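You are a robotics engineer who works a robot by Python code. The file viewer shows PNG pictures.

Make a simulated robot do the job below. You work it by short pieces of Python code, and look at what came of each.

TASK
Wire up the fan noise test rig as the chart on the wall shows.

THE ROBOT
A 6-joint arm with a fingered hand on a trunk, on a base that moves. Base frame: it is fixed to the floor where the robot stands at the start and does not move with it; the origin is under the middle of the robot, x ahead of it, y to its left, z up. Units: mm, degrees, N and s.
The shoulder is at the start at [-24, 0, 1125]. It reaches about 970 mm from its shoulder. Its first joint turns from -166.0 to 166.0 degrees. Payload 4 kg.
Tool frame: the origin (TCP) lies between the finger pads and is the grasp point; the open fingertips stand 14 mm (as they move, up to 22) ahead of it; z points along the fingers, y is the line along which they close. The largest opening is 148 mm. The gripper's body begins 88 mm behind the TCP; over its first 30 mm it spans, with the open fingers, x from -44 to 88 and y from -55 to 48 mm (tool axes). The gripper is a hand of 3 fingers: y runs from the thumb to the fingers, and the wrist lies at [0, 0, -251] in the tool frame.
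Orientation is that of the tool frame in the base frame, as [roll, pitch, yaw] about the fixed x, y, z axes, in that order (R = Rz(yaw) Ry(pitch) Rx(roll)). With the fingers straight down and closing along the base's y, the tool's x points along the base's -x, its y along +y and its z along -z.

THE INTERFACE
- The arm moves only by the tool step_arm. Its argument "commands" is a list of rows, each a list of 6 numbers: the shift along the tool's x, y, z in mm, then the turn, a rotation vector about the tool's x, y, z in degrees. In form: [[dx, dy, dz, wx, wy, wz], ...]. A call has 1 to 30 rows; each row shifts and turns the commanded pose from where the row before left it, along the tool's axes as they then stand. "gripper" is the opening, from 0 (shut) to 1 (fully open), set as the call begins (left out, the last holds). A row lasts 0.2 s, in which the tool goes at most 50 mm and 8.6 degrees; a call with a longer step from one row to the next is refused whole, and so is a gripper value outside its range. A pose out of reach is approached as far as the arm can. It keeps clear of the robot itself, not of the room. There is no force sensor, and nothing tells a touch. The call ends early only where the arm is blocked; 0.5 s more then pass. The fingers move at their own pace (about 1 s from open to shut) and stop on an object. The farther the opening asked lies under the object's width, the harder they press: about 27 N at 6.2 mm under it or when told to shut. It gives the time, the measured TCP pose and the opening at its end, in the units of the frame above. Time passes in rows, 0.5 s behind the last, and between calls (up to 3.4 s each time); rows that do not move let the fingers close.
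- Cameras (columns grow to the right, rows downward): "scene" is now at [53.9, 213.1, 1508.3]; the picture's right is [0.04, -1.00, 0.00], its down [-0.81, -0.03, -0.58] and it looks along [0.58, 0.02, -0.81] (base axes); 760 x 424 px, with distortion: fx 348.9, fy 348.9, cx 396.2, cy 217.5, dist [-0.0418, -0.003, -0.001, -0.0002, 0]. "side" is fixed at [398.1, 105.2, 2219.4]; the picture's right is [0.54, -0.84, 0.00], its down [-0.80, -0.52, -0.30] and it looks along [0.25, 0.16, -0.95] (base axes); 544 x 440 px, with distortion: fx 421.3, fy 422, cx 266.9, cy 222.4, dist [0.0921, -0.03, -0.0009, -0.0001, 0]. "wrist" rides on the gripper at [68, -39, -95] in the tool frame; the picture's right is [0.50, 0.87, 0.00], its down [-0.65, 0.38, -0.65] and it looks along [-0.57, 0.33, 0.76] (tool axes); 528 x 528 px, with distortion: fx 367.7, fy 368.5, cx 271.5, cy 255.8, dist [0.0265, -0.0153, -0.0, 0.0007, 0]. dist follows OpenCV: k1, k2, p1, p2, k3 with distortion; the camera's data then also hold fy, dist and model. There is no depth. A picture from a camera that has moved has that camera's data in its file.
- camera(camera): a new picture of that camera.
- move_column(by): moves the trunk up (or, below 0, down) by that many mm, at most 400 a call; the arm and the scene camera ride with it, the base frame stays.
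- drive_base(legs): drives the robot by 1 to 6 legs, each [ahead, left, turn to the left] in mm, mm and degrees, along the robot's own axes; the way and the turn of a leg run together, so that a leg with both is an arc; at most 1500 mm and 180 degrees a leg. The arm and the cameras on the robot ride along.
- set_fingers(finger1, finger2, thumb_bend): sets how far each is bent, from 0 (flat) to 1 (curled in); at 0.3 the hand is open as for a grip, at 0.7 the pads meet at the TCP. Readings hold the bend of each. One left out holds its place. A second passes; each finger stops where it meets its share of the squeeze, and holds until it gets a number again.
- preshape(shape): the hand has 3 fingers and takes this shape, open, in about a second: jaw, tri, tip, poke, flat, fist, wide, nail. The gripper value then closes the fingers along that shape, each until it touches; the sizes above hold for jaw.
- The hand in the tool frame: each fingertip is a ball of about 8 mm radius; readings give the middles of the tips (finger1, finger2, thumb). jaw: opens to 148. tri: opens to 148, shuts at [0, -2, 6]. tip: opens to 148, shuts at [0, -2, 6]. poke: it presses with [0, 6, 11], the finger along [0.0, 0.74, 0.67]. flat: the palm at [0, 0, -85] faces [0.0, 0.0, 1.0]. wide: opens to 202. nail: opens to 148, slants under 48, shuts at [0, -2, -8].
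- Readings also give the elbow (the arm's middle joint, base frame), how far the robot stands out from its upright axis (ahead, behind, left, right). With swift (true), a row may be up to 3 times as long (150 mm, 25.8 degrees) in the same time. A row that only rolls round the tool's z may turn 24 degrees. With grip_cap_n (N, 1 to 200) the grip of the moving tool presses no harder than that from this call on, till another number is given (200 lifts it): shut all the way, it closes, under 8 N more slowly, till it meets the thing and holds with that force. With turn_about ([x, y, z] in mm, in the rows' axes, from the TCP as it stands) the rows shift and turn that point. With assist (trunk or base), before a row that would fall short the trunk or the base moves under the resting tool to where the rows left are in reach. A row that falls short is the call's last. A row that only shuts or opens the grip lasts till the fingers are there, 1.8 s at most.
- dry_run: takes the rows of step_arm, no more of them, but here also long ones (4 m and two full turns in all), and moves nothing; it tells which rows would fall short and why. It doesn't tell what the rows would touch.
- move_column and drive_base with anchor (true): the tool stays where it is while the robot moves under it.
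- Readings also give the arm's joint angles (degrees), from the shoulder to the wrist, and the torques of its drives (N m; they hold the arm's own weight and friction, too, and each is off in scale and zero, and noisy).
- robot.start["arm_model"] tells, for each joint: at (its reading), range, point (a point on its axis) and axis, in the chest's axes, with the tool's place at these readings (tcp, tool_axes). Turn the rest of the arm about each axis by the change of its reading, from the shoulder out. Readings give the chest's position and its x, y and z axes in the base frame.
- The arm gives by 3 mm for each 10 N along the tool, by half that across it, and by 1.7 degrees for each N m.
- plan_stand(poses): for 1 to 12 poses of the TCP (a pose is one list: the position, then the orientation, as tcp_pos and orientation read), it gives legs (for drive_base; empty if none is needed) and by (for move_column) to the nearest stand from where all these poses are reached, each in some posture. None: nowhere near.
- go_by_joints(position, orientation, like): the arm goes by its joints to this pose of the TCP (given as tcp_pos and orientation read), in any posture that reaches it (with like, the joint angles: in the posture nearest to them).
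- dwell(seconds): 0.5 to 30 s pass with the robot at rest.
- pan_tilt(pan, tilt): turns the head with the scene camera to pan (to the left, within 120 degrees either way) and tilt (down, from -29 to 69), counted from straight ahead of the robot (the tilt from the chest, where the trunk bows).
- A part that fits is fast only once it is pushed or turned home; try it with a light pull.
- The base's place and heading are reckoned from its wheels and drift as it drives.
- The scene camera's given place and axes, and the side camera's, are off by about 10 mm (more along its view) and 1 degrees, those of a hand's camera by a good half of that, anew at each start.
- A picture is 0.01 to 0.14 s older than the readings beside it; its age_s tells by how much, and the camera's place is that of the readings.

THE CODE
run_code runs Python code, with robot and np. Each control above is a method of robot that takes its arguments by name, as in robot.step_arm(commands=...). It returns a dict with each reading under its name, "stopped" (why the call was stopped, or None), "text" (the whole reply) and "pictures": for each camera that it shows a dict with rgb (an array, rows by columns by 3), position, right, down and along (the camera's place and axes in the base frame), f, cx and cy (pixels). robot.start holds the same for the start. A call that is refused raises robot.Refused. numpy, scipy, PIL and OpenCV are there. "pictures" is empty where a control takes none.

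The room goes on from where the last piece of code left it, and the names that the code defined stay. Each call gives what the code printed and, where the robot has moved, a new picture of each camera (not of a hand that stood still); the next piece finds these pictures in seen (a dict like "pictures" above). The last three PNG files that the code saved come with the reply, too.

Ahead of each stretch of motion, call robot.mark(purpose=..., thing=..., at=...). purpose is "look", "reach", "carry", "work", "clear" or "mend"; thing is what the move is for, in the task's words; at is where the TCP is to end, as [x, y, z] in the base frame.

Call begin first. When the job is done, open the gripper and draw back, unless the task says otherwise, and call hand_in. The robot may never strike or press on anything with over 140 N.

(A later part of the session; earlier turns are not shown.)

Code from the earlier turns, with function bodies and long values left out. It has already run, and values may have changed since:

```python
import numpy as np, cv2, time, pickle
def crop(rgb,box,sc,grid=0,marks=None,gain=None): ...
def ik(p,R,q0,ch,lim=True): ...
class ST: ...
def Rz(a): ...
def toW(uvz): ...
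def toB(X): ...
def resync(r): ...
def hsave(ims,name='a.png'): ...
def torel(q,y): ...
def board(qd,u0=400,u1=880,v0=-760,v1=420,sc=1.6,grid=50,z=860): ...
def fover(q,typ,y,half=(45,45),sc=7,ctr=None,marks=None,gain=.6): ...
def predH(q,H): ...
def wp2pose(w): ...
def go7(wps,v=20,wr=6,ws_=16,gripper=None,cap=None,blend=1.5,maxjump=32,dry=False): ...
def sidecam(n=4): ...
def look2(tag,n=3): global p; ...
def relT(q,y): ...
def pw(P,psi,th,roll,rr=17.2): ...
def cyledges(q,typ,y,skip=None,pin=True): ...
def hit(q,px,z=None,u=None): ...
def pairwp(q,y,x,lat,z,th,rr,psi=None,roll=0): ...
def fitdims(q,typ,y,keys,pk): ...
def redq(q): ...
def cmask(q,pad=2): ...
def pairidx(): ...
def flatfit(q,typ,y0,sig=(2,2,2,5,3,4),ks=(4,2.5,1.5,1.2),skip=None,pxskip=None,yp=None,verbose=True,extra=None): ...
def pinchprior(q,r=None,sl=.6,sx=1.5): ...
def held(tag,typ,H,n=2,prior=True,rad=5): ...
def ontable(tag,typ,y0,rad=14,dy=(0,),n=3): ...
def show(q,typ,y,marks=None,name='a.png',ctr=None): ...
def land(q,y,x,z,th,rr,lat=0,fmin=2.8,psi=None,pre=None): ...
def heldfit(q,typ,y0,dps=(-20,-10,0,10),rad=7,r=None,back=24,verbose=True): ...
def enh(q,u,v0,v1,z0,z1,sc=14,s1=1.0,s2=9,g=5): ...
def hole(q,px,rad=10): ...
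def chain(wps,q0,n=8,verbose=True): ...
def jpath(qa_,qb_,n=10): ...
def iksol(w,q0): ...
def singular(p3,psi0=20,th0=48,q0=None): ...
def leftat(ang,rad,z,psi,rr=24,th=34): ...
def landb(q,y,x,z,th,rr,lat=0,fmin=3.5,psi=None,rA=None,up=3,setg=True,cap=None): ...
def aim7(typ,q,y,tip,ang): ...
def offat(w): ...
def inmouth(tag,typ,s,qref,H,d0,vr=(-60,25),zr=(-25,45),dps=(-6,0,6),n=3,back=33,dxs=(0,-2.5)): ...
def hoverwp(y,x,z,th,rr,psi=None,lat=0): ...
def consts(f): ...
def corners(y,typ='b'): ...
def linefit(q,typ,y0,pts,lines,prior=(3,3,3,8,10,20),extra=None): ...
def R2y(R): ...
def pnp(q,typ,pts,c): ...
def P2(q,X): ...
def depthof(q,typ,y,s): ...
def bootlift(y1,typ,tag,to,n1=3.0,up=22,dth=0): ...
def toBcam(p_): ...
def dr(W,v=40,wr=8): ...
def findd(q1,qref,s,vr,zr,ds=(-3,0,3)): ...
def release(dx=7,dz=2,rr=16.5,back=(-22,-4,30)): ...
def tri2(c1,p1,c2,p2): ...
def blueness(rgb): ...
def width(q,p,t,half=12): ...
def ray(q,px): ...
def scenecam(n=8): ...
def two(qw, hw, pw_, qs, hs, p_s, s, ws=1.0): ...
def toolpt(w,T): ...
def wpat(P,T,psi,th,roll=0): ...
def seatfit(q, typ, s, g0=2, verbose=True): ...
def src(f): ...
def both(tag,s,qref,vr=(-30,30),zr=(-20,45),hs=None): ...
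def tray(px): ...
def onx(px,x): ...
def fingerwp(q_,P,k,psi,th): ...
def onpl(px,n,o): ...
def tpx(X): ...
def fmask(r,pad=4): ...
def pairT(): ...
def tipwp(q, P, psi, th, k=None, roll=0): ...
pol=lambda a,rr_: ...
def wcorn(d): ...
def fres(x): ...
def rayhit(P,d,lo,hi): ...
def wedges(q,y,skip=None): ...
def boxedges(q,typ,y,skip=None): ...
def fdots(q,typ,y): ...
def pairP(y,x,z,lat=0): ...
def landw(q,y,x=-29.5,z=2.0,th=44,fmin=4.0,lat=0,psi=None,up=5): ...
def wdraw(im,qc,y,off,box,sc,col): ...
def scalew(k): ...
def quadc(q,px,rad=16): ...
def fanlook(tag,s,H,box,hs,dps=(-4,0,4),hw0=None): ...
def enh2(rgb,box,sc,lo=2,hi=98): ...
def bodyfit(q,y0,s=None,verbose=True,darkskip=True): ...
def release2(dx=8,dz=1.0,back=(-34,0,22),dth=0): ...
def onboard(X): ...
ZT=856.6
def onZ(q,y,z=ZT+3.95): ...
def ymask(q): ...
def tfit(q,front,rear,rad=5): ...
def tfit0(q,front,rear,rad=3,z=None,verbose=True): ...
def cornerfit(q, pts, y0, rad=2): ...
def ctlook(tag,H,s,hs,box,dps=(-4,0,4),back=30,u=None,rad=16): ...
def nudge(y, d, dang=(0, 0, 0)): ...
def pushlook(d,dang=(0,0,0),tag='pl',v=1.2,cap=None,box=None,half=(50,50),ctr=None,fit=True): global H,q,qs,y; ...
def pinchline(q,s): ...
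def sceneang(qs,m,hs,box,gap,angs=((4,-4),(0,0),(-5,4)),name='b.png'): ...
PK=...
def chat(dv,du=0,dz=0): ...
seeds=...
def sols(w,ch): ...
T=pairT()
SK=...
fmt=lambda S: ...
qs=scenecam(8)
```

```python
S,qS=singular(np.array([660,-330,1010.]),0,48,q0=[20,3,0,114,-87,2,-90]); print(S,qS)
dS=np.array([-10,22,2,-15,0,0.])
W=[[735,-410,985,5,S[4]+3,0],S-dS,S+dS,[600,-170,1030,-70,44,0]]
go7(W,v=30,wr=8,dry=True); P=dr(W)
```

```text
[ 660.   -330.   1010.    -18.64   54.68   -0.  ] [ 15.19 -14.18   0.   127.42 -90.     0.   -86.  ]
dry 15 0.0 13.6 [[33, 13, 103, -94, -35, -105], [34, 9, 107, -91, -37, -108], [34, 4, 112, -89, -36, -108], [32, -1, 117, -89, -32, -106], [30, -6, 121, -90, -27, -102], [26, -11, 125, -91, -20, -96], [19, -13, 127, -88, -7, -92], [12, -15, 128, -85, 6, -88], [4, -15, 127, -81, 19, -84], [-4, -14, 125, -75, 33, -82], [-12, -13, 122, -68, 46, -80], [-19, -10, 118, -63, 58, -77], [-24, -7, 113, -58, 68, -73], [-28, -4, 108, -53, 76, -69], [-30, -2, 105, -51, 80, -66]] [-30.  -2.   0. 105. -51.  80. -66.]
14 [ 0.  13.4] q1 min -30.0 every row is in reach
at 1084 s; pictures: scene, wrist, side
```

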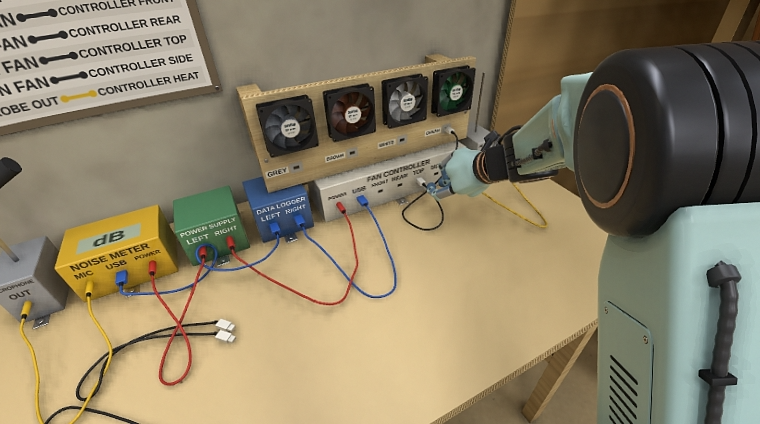

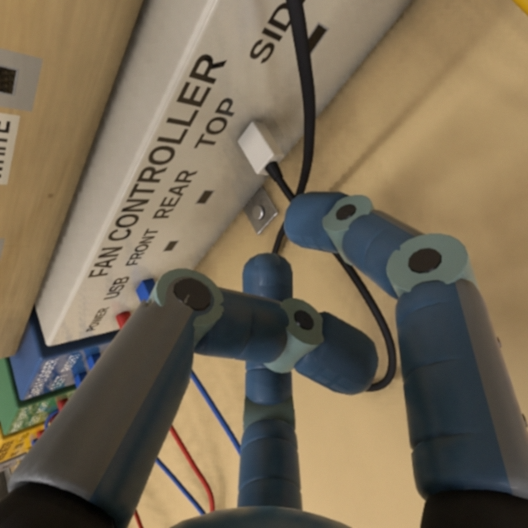

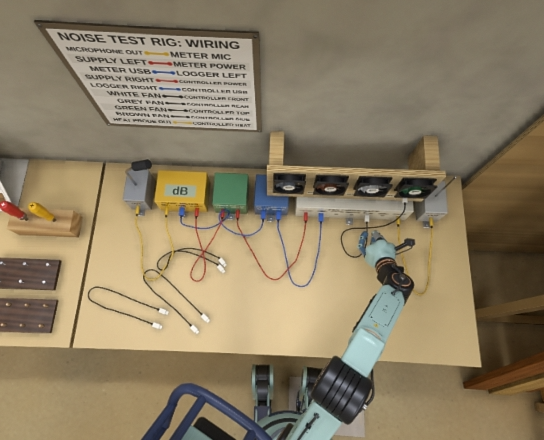

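```python
ST.thing='black cable for GREY FAN - CONTROLLER REAR'
robot.mark(purpose='reach',thing=ST.thing,at=list(np.round(toW(np.array([519,110,882.])),0)))
W[-1]=[610,-170,1000,-72,44,0]
r=go7(W,v=30,wr=8)
r=robot.drive_base(legs=[[-4,160,0]]); resync(r); print(r['text']); print(ST.w,toB(np.r_[r['robot x, y, heading'][:2],0]))
qd=sidecam(8); im=board(qd,400,880,-560,520,1.7,50); im.save('a.png')
```

```text
t 1087.3 15 rows; at [ 610. -170. 1000.  -72.   44.   -0.] -120.00000000000003 err [-2.58 -0.51  2.55 -0.08  0.    0.2 ] q [-29.0, 0.6, 0.0, 105.8, -50.7, 78.4, -62.4]
time: 1089.5
tcp_pos: [531.1, 299.3, 996.6]
orientation: [-136.0, 0.2, -131.4]
width: 35.4
shape: fingers
bend: [0.66, 0.66, 1.0]
fingertips: [[14.1, 8.1, 6.4], [-12.8, 7.2, 6.6], [0.3, 29.0, -37.5]]
joint angles: [-28.9, 0.6, 0.0, 105.8, -50.7, 78.2, -62.5]
joint torques: [-0.81, -12.57, 0.71, -7.13, -0.48, 0.23, -0.05]
elbow: [237.7, 134.3, 1302.4]
trunk travel left (down, up): [-96.0, 221.0]
robot x, y, heading: [173.2, 74.8, 29.0]
stands out: [463.0, 317.0, 362.0, 260.0]
chest position: [119.2, 44.0, 950.8]
chest axes: [[0.8526, 0.475, -0.2178], [-0.4867, 0.8736, -0.0002], [0.1901, 0.1062, 0.976]]
head pan, tilt: [-28.0, 39.9]
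[ 607.73   -9.36 1002.35  -72.18   44.      0.2 ] [187.08 -24.37   0.  ]
at 1090 s; pictures: scene, wrist, side, a.png
```

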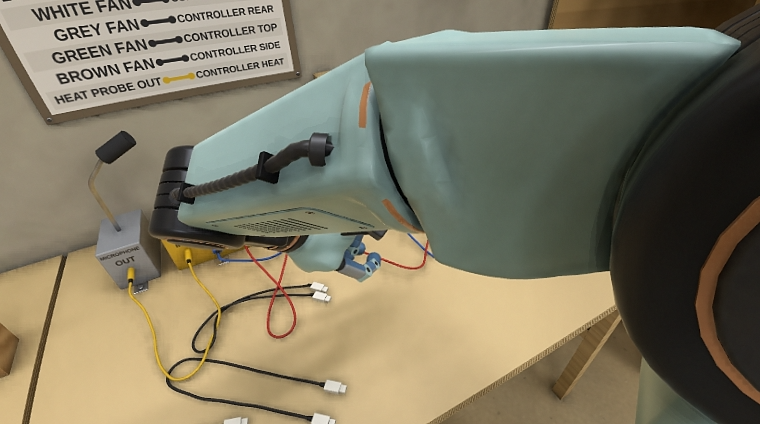

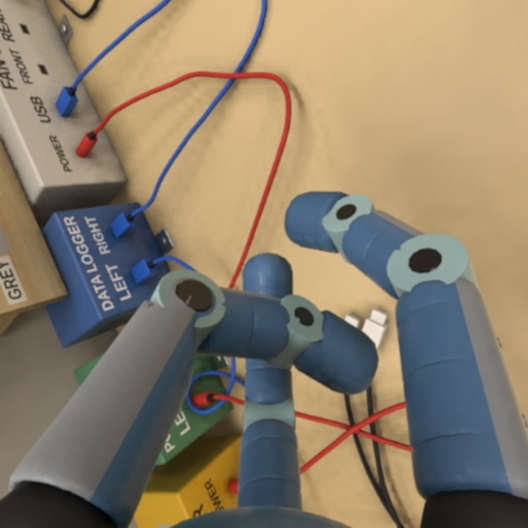

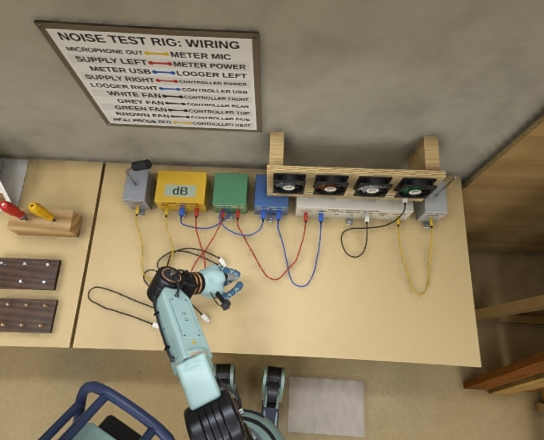

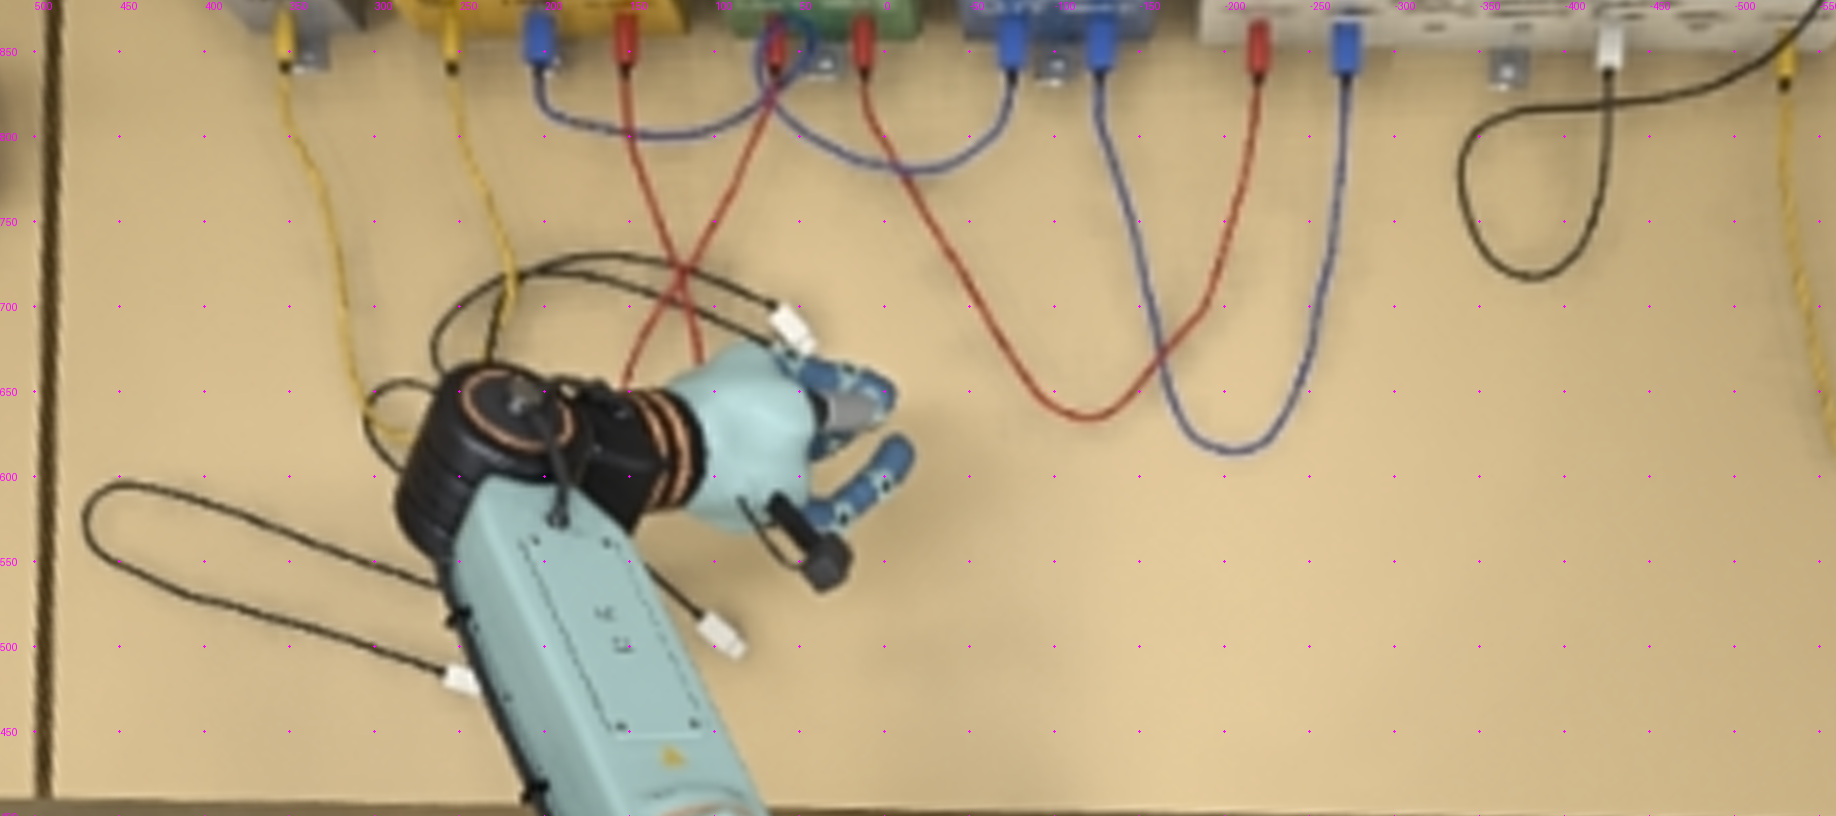

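```python
q=look2('b_a',6); qs=scenecam(8)
hsave([crop(q['rgb'],(320,290,430,528),4,grid=0,gain=.8),crop(qs['rgb'],(140,270,350,424),6,grid=0,gain=1.0)],'a.png')
for px in [(25,29),(43,69)]:
    h=hole(q,px,6); print(hit(q,h,u=854))
for px in [(374,327),(352,322)]: print(hit(q,px,z=ZT+7.9))
```

```text
[ 854.   -376.98  895.38]
[ 854.   -325.55  895.84]
[661.91  48.31 864.5 ]
[676.2   39.87 864.5 ]
at 1090 s; pictures: a.png
```

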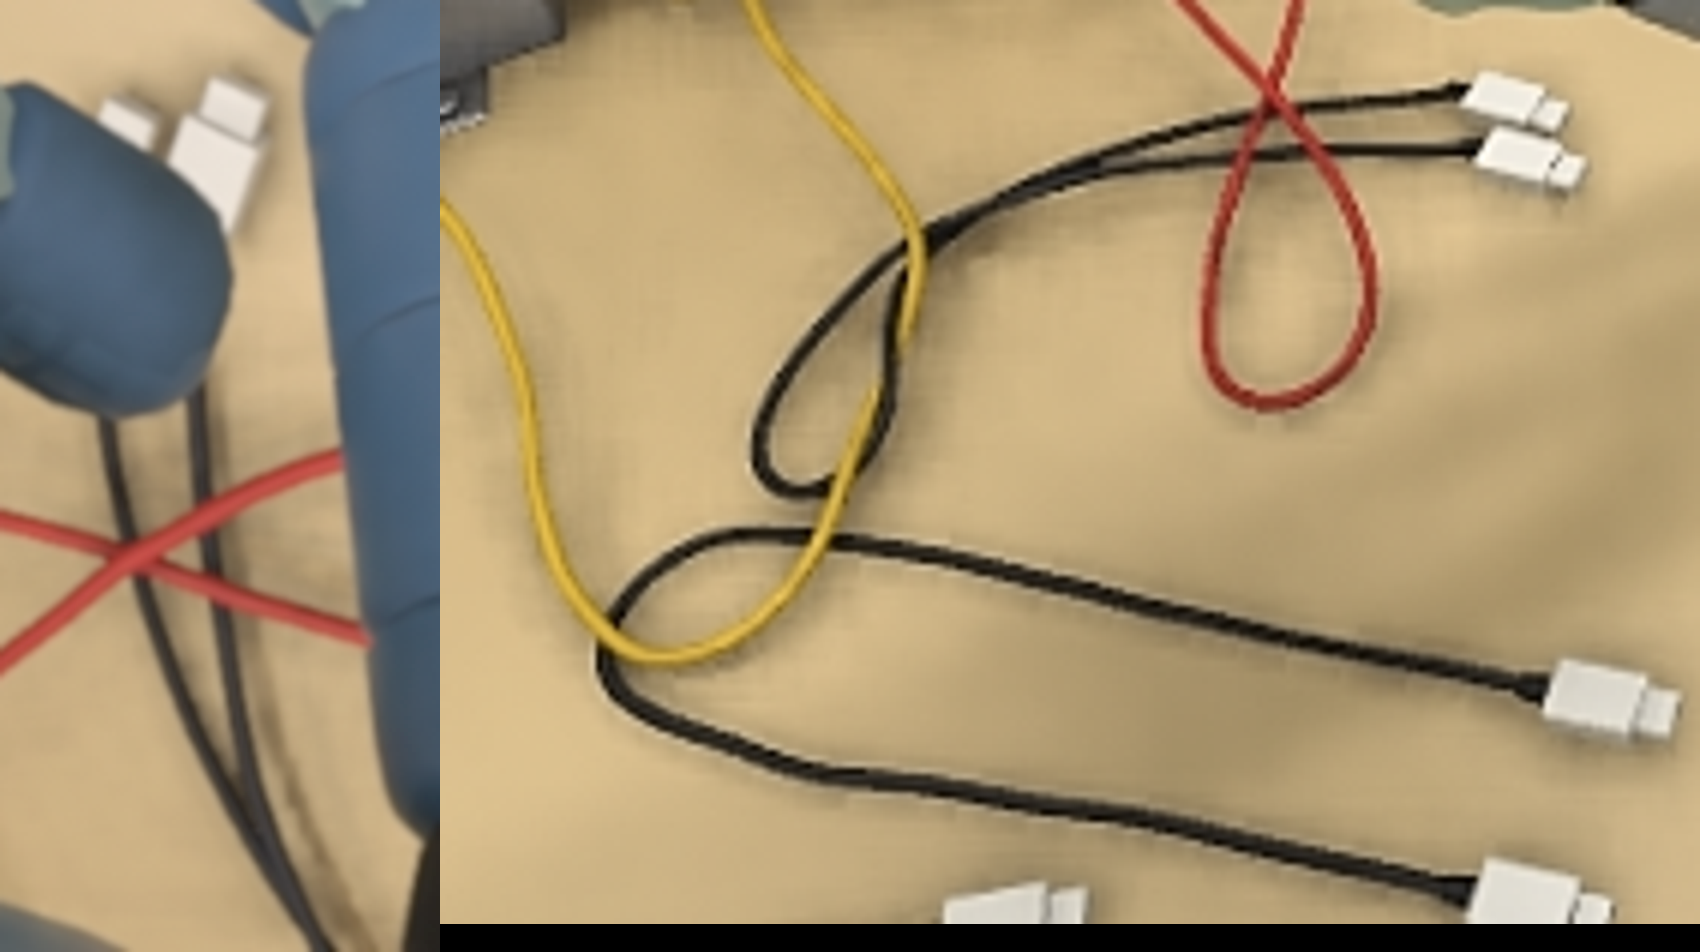

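```python
yB=np.r_[np.array([501,90])+[-3,-8],ZT+3.95,-131,0,0]
wh=tipwp(None,pairP(yB,-38,26),-131,44); print(wh)
robot.mark(purpose='reach',thing=ST.thing,at=list(np.round(toW(wh[:3]+[-5,-6,-24]),0)))
W=[[560,70,960,-108,44,0],wh]; dr(W,28,8)
r=go7(W,v=22,wr=7)
q=look2('b_b',4); hsave([crop(q['rgb'],(170,110,370,290),6,grid=10,gain=.9)],'a.png')
```

```text
[ 530.44  118.07  906.89 -131.     44.      0.  ]
9 [0.  6.5] q1 min -34.0 every row is in reach

t 1092.0 10 rows; at [ 530.44  118.07  906.89 -131.     44.      0.  ] -120.00000000000003 err [-0.32 -0.74 -1.05 -0.18  0.2   0.  ] q [-32.7, 23.8, 0.0, 87.5, -18.0, 101.4, -12.3]
at 1092 s; pictures: scene, wrist, side, a.png
```

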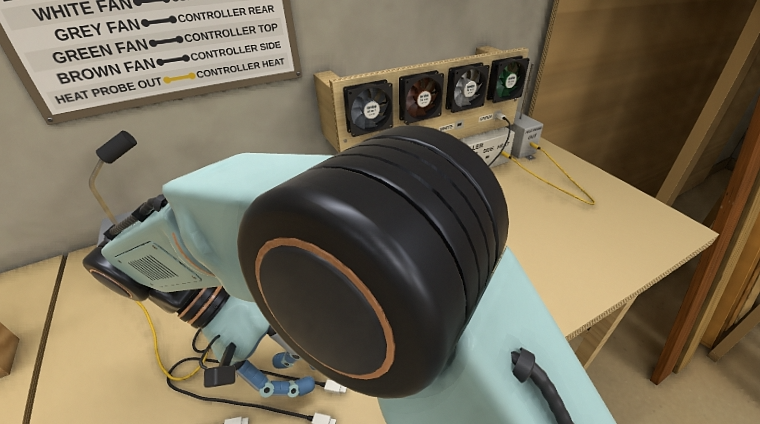

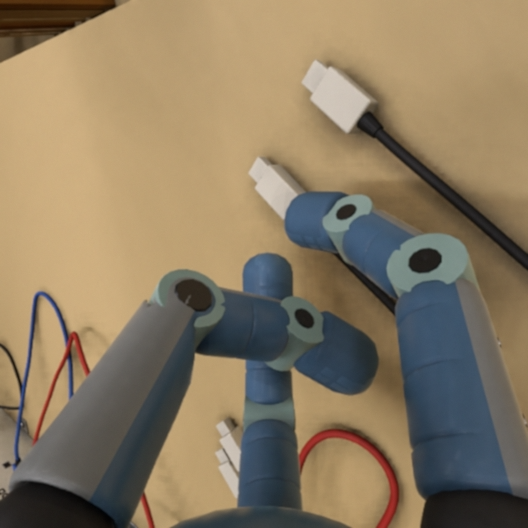

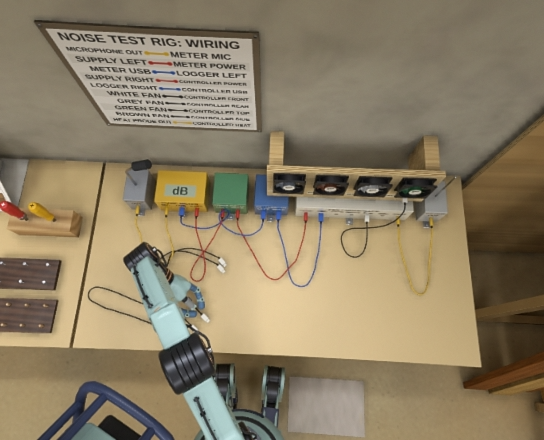

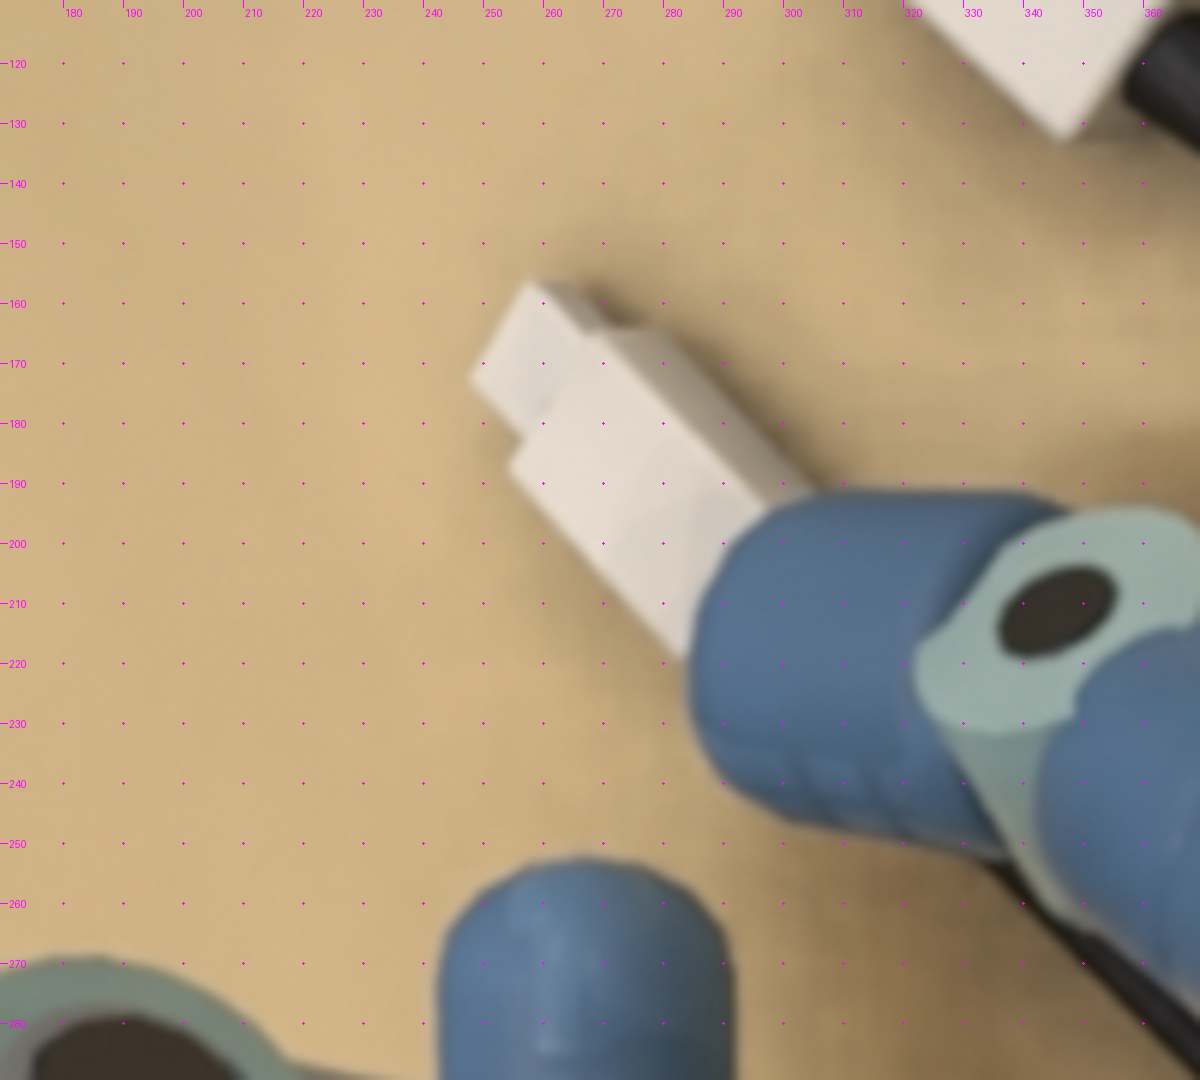

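```python
y=tfit0(q,(261.5,176),(292,209)); relT(q,y); yo=tfit0(q,(319.5,82.5),(356,118)); relT(q,yo)
print(onZ(q,y),onZ(q,yo))
hsave([fover(q,'w',y,half=(50,50),sc=7,gain=.9),fover(q,'w',yo,half=(50,50),sc=7,gain=.9)],'a.png')
```

```text
flat [ 498.98   82.18  861.06 -131.39   -0.29    0.66] +- [0.07 0.67 0.81 0.47 0.72 0.63] n 78 med 0.08
tips in plug frame [[-37.6, -13.1, 24.9], [-36.9, 13.8, 25.1], [-83.3, 0.7, 41.4]]
flat [ 462.99  110.06  856.3  -131.63   -0.05    9.18] +- [0.12 0.26 0.48 0.2  0.61 0.58] n 97 med 0.19
tips in plug frame [[-40.5, 36.2, 24.2], [-40.0, 62.8, 20.4], [-86.2, 52.1, 38.7]]
[ 499.02   81.81  860.55 -131.39   -0.29    0.66] [ 463.68  112.17  860.55 -131.63   -0.05    9.18]
at 1092 s; pictures: a.png
```

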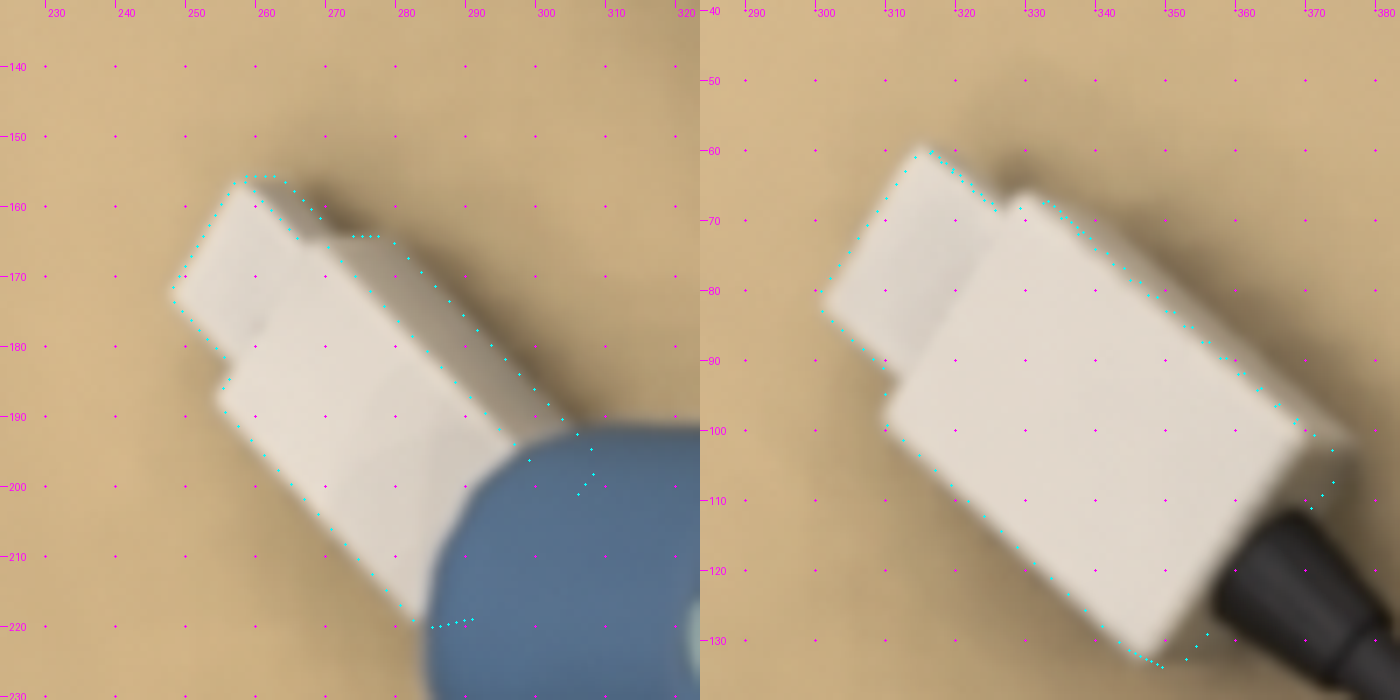

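```python
q,y1,rA=landw(q,y,x=-29.3,z=2.0,th=44)
hsave([fover(q,'w',y1,half=(70,60),sc=7,ctr=np.array([270,215]),gain=.9)],'a.png')
```

```text
t 1093.2 4 rows; at [ 525.28  112.14  891.7  -131.39   44.      0.  ] -120.00000000000003 err [ 0.18 -0.1  -1.25  0.21  0.    0.  ] q [-32.3, 23.8, 0.0, 90.2, -18.0, 98.6, -11.9]
tips in plug frame [[-30.6, -13.6, 9.9], [-29.5, 13.3, 10.0], [-76.4, 1.0, 25.4]]
t 1094.5 4 rows; at [ 525.11  111.7   882.95 -130.48   44.      0.  ] -120.00000000000003 err [-0.64 -0.44 -0.51 -0.1   0.1  -0.1 ] q [-32.4, 24.2, 0.0, 90.9, -18.3, 97.6, -11.9]
[ 0.13 -0.51 -2.78] [ 13.1   7.1   6.  -13.2   6.9   5.8]
t 1095.4 2 rows; at [ 525.11  111.7   881.65 -130.48   44.      0.  ] -120.00000000000003 err [-0.64  0.15  0.09 -0.1   0.1  -0.1 ] q [-32.3, 24.4, 0.0, 90.8, -18.3, 97.5, -12.0]
[ 0.28 -1.65 -6.21] [ 12.8   6.1   4.9 -12.3   6.3   5.3]
flat [ 500.14   82.19  859.11 -129.9    -2.27    0.95] +- [0.07 0.46 0.5  0.58 0.8  0.51] n 83 med 0.18
tips in plug frame [[-29.7, -12.4, 3.3], [-29.3, 12.7, 2.5], [-77.0, 1.1, 18.4]]
at 1095 s; pictures: scene, wrist, side, a.png
```

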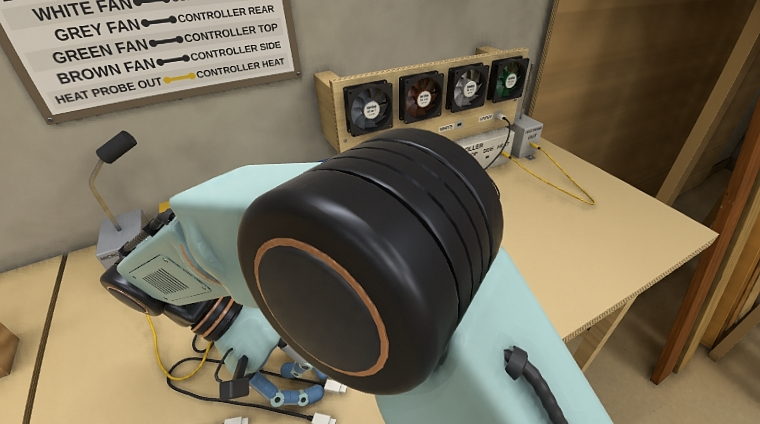

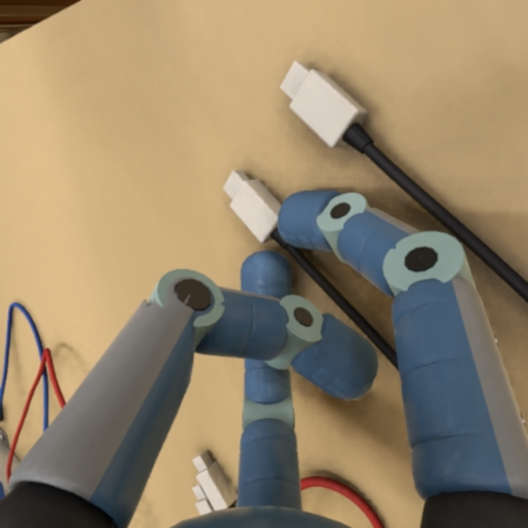

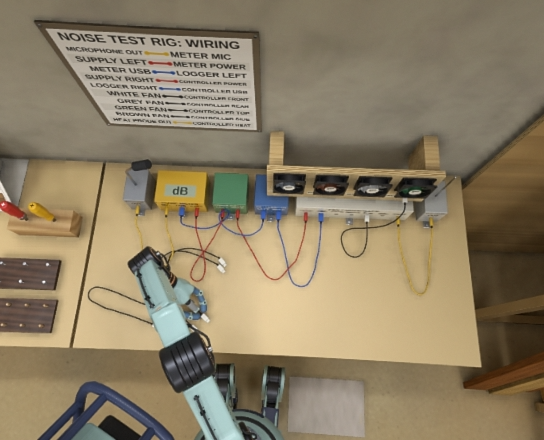

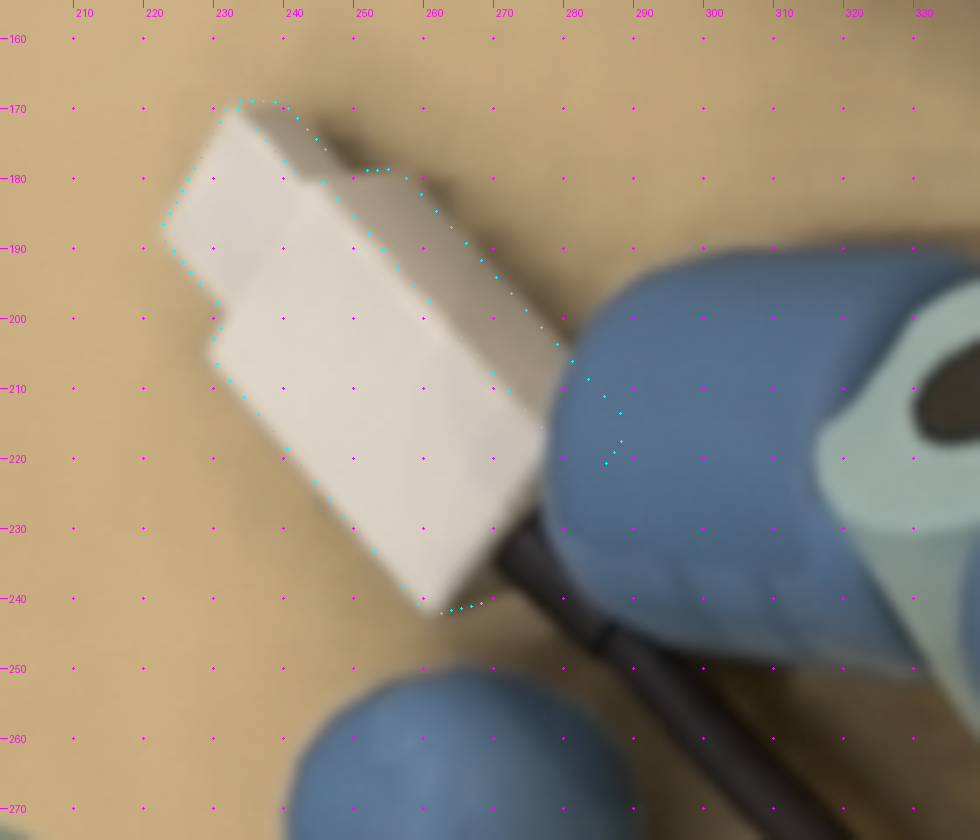

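```python
H=torel(q,y1)
r=bootlift(y1,'w','b',(800,-369,910),up=22)
q=look2('b_c',4); y=heldfit(q,'w',predH(q,H),dps=(-20,-10,0,10),rad=9,back=29)
hsave([fover(q,'w',y,half=(70,70),sc=7,ctr=np.array([270,215]),gain=.9)],'a.png')
```

```text
[[9.0, 5.3, 2.1], [-7.2, 4.3, 2.1], [-0.2, 27.4, -39.9]]
t 1097.7 5 rows; at [ 525.11  111.7   884.65 -130.48   44.      0.  ] -120.00000000000003 err [-0.72 -0.39 -0.91 -0.1   0.1  -0.1 ] q [-32.3, 24.2, 0.0, 90.7, -18.3, 97.7, -12.0]
[[9.0, 5.3, 2.1], [-7.2, 4.3, 2.1], [-0.2, 27.4, -39.9]]
t 1098.9 5 rows; at [ 525.11  111.7   889.65 -130.48   44.      0.  ] -120.00000000000003 err [-0.24  0.03 -1.41 -0.1   0.1  -0.1 ] q [-32.4, 23.8, 0.0, 90.5, -18.3, 98.3, -12.2]
[[9.0, 5.3, 2.1], [-7.2, 4.3, 2.1], [0.2, 27.8, -39.6]]
t 1100.2 5 rows; at [ 525.11  111.7   903.65 -130.48   44.      0.  ] -120.00000000000003 err [-0.48 -0.55  0.61 -0.1  -0.1  -0.1 ] q [-32.6, 22.8, 0.0, 89.7, -18.3, 100.1, -12.6]
[[9.0, 5.3, 2.1], [-7.2, 4.3, 2.1], [0.2, 27.8, -39.6]]
flat [ 499.03   81.55  882.87 -129.31   -4.32   -0.28] +- [0.07 0.44 0.47 0.62 0.9  0.55] n 81 med 0.08
score 33.6 [[-32.0, -8.4, 2.7], [-31.0, 7.8, 3.5], [-77.9, 1.3, 13.8]] th_eff 48.3
at 1100 s; pictures: scene, wrist, side, a.png
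```

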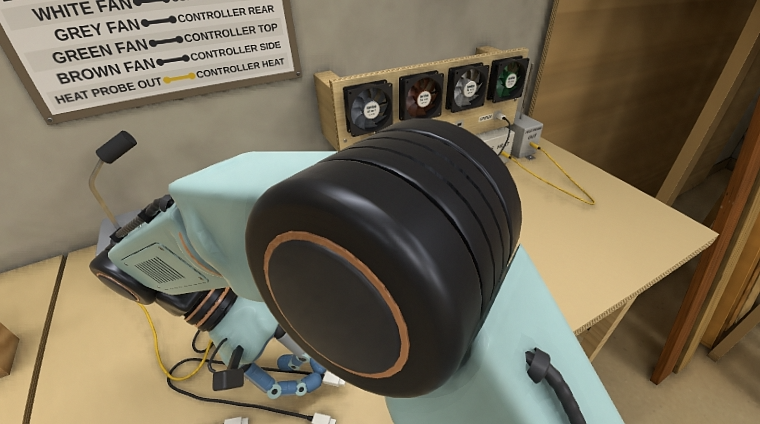

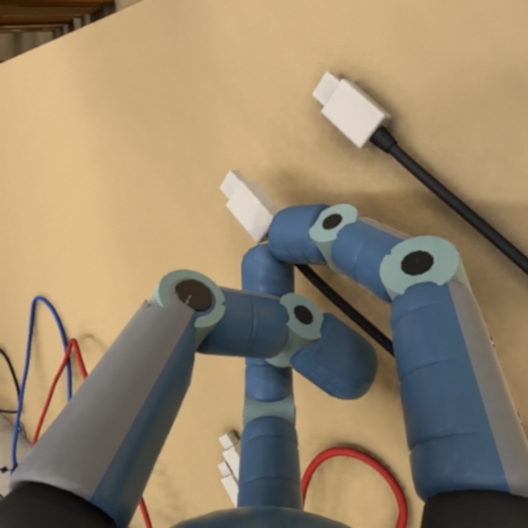

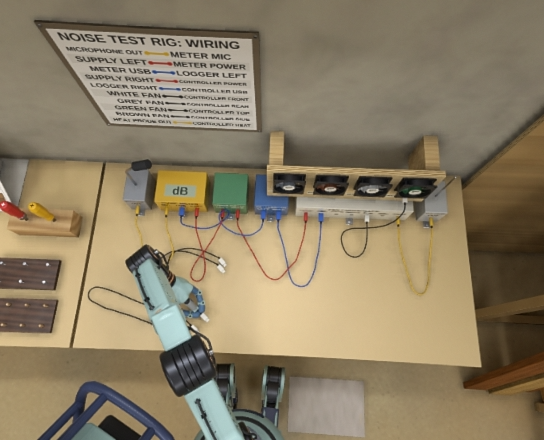

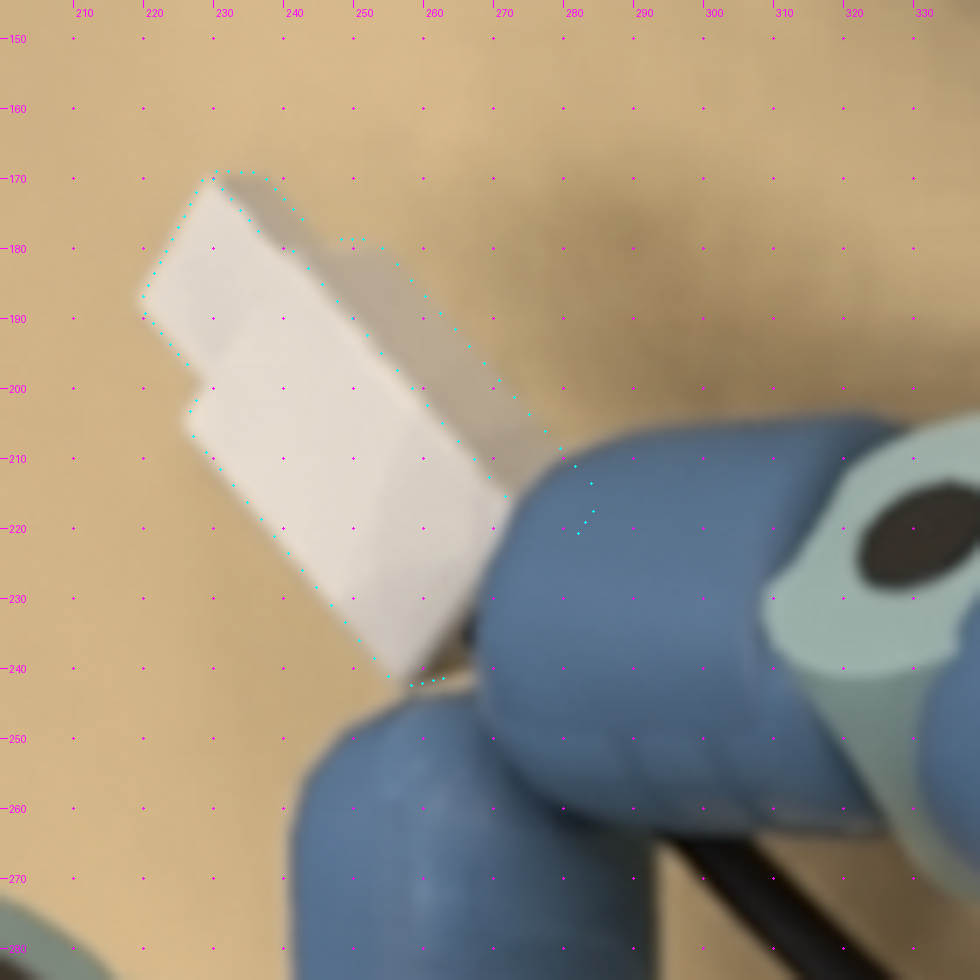

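```python
H=torel(q,y)
W=[[560,120,985,-112,46,0],[600,80,1120,-82,48,0],[645,-40,1185,-68,48,0]]
go7(W,v=16,wr=5,dry=True); P=dr(W,16,5)
for p3 in ([750,-290,1010.],[730,-270,1050.],[700,-230,1100.]): print(singular(np.array(p3),0,48,q0=[20,3,0,114,-87,2,-90]))
```

```text
dry 25 0.0 3.8 [[-33, 23, 89, -19, 101, -14], [-36, 22, 84, -25, 107, -22], [-39, 20, 80, -32, 110, -32], [-40, 16, 79, -39, 111, -42], [-41, 13, 78, -45, 110, -53], [-41, 9, 78, -50, 108, -64], [-37, 4, 79, -53, 103, -72], [-32, 1, 80, -54, 98, -81], [-27, -1, 79, -54, 93, -89]] [-27.  -1.   0.  79. -54.  93. -89.]
25 [0.  3.8] q1 min -42.0 every row is in reach

(array([ 750.  , -290.  , 1010.  ,  -27.72,   57.55,    0.  ]), array([ 23.41,   3.89,   0.  , 107.12, -90.  ,   0.  , -84.12]))
(array([ 730.  , -270.  , 1050.  ,  -26.69,   60.49,    0.  ]), array([ 22.79,  -2.63,   0.  , 110.63, -90.  ,   0.  , -84.45]))
(array([ 700.  , -230.  , 1100.  ,  -23.95,   64.63,    0.  ]), array([ 20.66, -12.12,   0.  , 115.78, -90.  ,   0.  , -85.13]))
at 1100 s; pictures: scene, wrist, side
```

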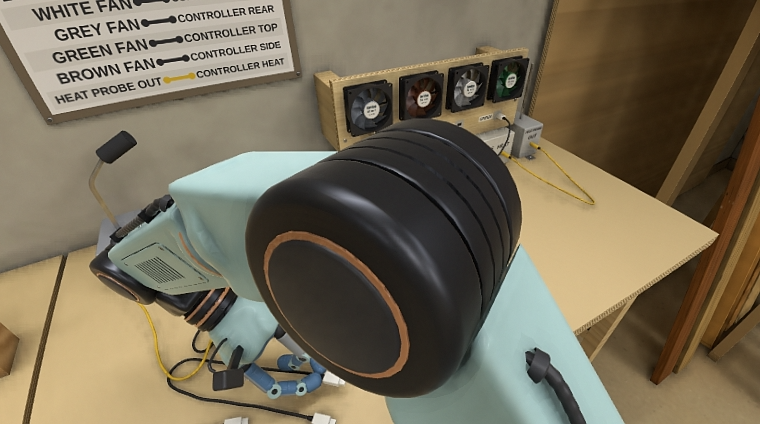

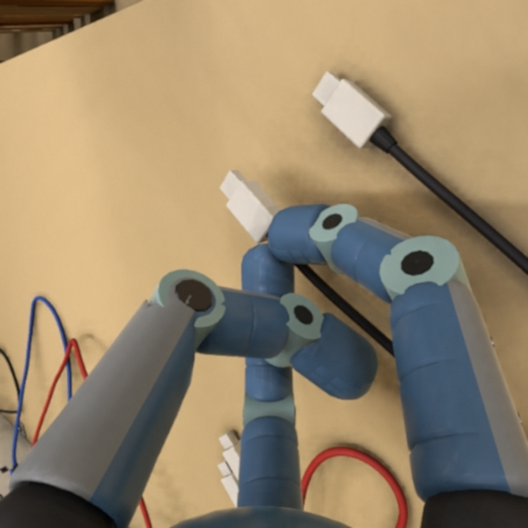

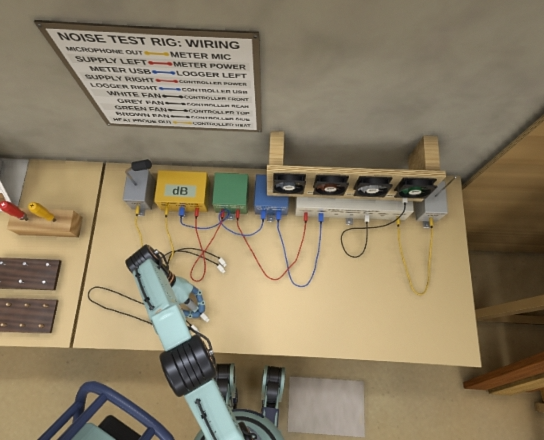

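```python
W=[[555,100,985,-110,47,0],[600,40,1115,-80,52,0],[645,-55,1175,-62,58,0]]
P=dr(W,14,4)
r=go7(W,v=13,wr=3.5)
q=look2('b_d',3); y=heldfit(q,'w',predH(q,H),dps=(-20,-10,0,10),rad=7,back=29)
qd=sidecam(4); im=board(qd,400,880,-560,520,1.5,50); im.save('a.png')
```

```text
27 [0.  3.1] q1 min -39.0 every row is in reach

t 1106.5 29 rows; at [ 645.  -55. 1175.  -62.   58.    0.] -120.00000000000003 err [-1.52  0.57 -0.08 -0.08  0.2   0.  ] q [-28.2, -5.9, 0.0, 92.5, -64.4, 85.0, -84.1]
flat [ 661.02  -93.68 1168.72  -62.98   18.13   -0.13] +- [0.7  0.36 0.53 0.95 1.38 0.64] n 77 med 0.08
score 49.8 [[-29.5, -6.2, 3.5], [-29.2, 7.6, 3.8], [-73.2, -0.2, 21.2]] th_eff 39.9
at 1107 s; pictures: scene, wrist, side, a.png
```

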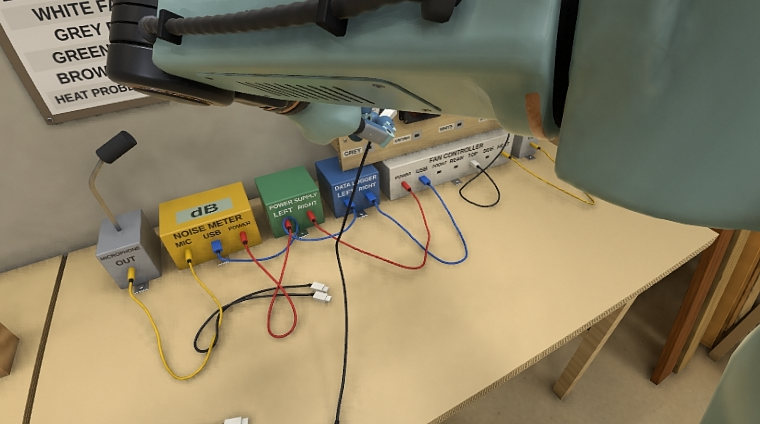

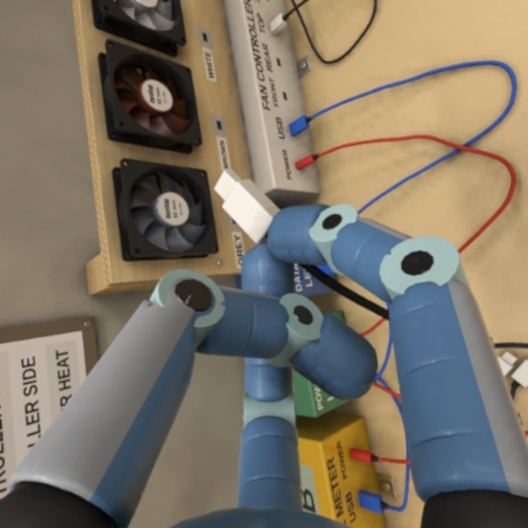

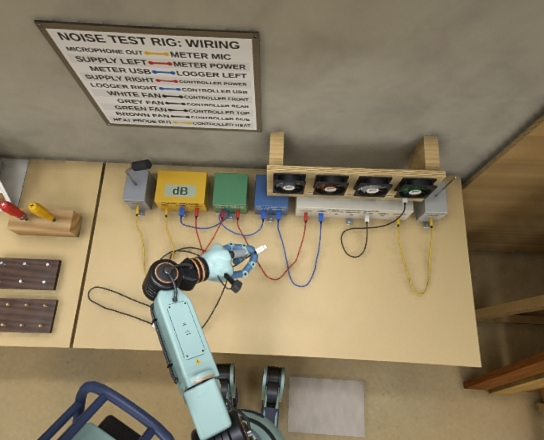

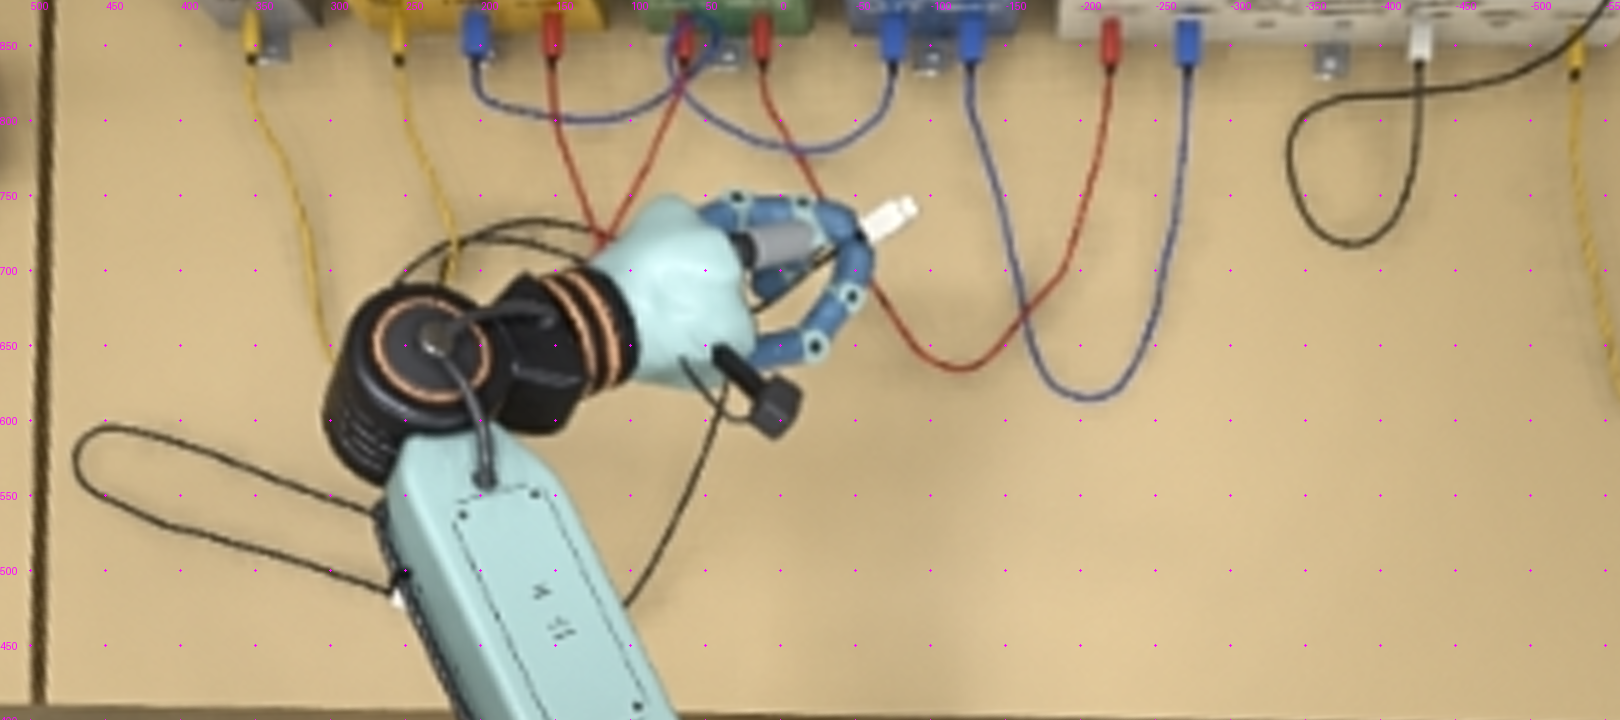

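```python
H=torel(q,y)
S,_=singular(np.array([745,-290,1020.]),0,48,q0=[20,3,0,114,-87,2,-90]); print(S)
dS=np.array([10,-24,-26,11,-1.5,0.])
W=[[700,-185,1120,-50,61,0],S-dS,S+dS,[765,-362,945,-2,48,0],[772,-376,925,1,44,0]]
go7(W,v=14,wr=4,dry=True); P=dr(W,14,4)
```

```text
[ 745.   -290.   1020.    -27.94   58.32    0.  ]
dry 33 0.0 6.3 [[-27, -6, 93, -64, 83, -85], [-18, -8, 99, -65, 70, -87], [-8, -8, 102, -67, 56, -89], [1, -7, 105, -69, 42, -91], [9, -4, 107, -72, 28, -91], [18, 0, 108, -79, 11, -90], [30, 7, 105, -87, -13, -94], [37, 16, 95, -107, -30, -85], [40, 26, 82, -121, -40, -79]] [  40.   26.    0.   82. -121.  -40.  -79.]
28 [0.  6.3] q1 min -27.0 every row is in reach
at 1107 s; pictures: scene, wrist, side
```

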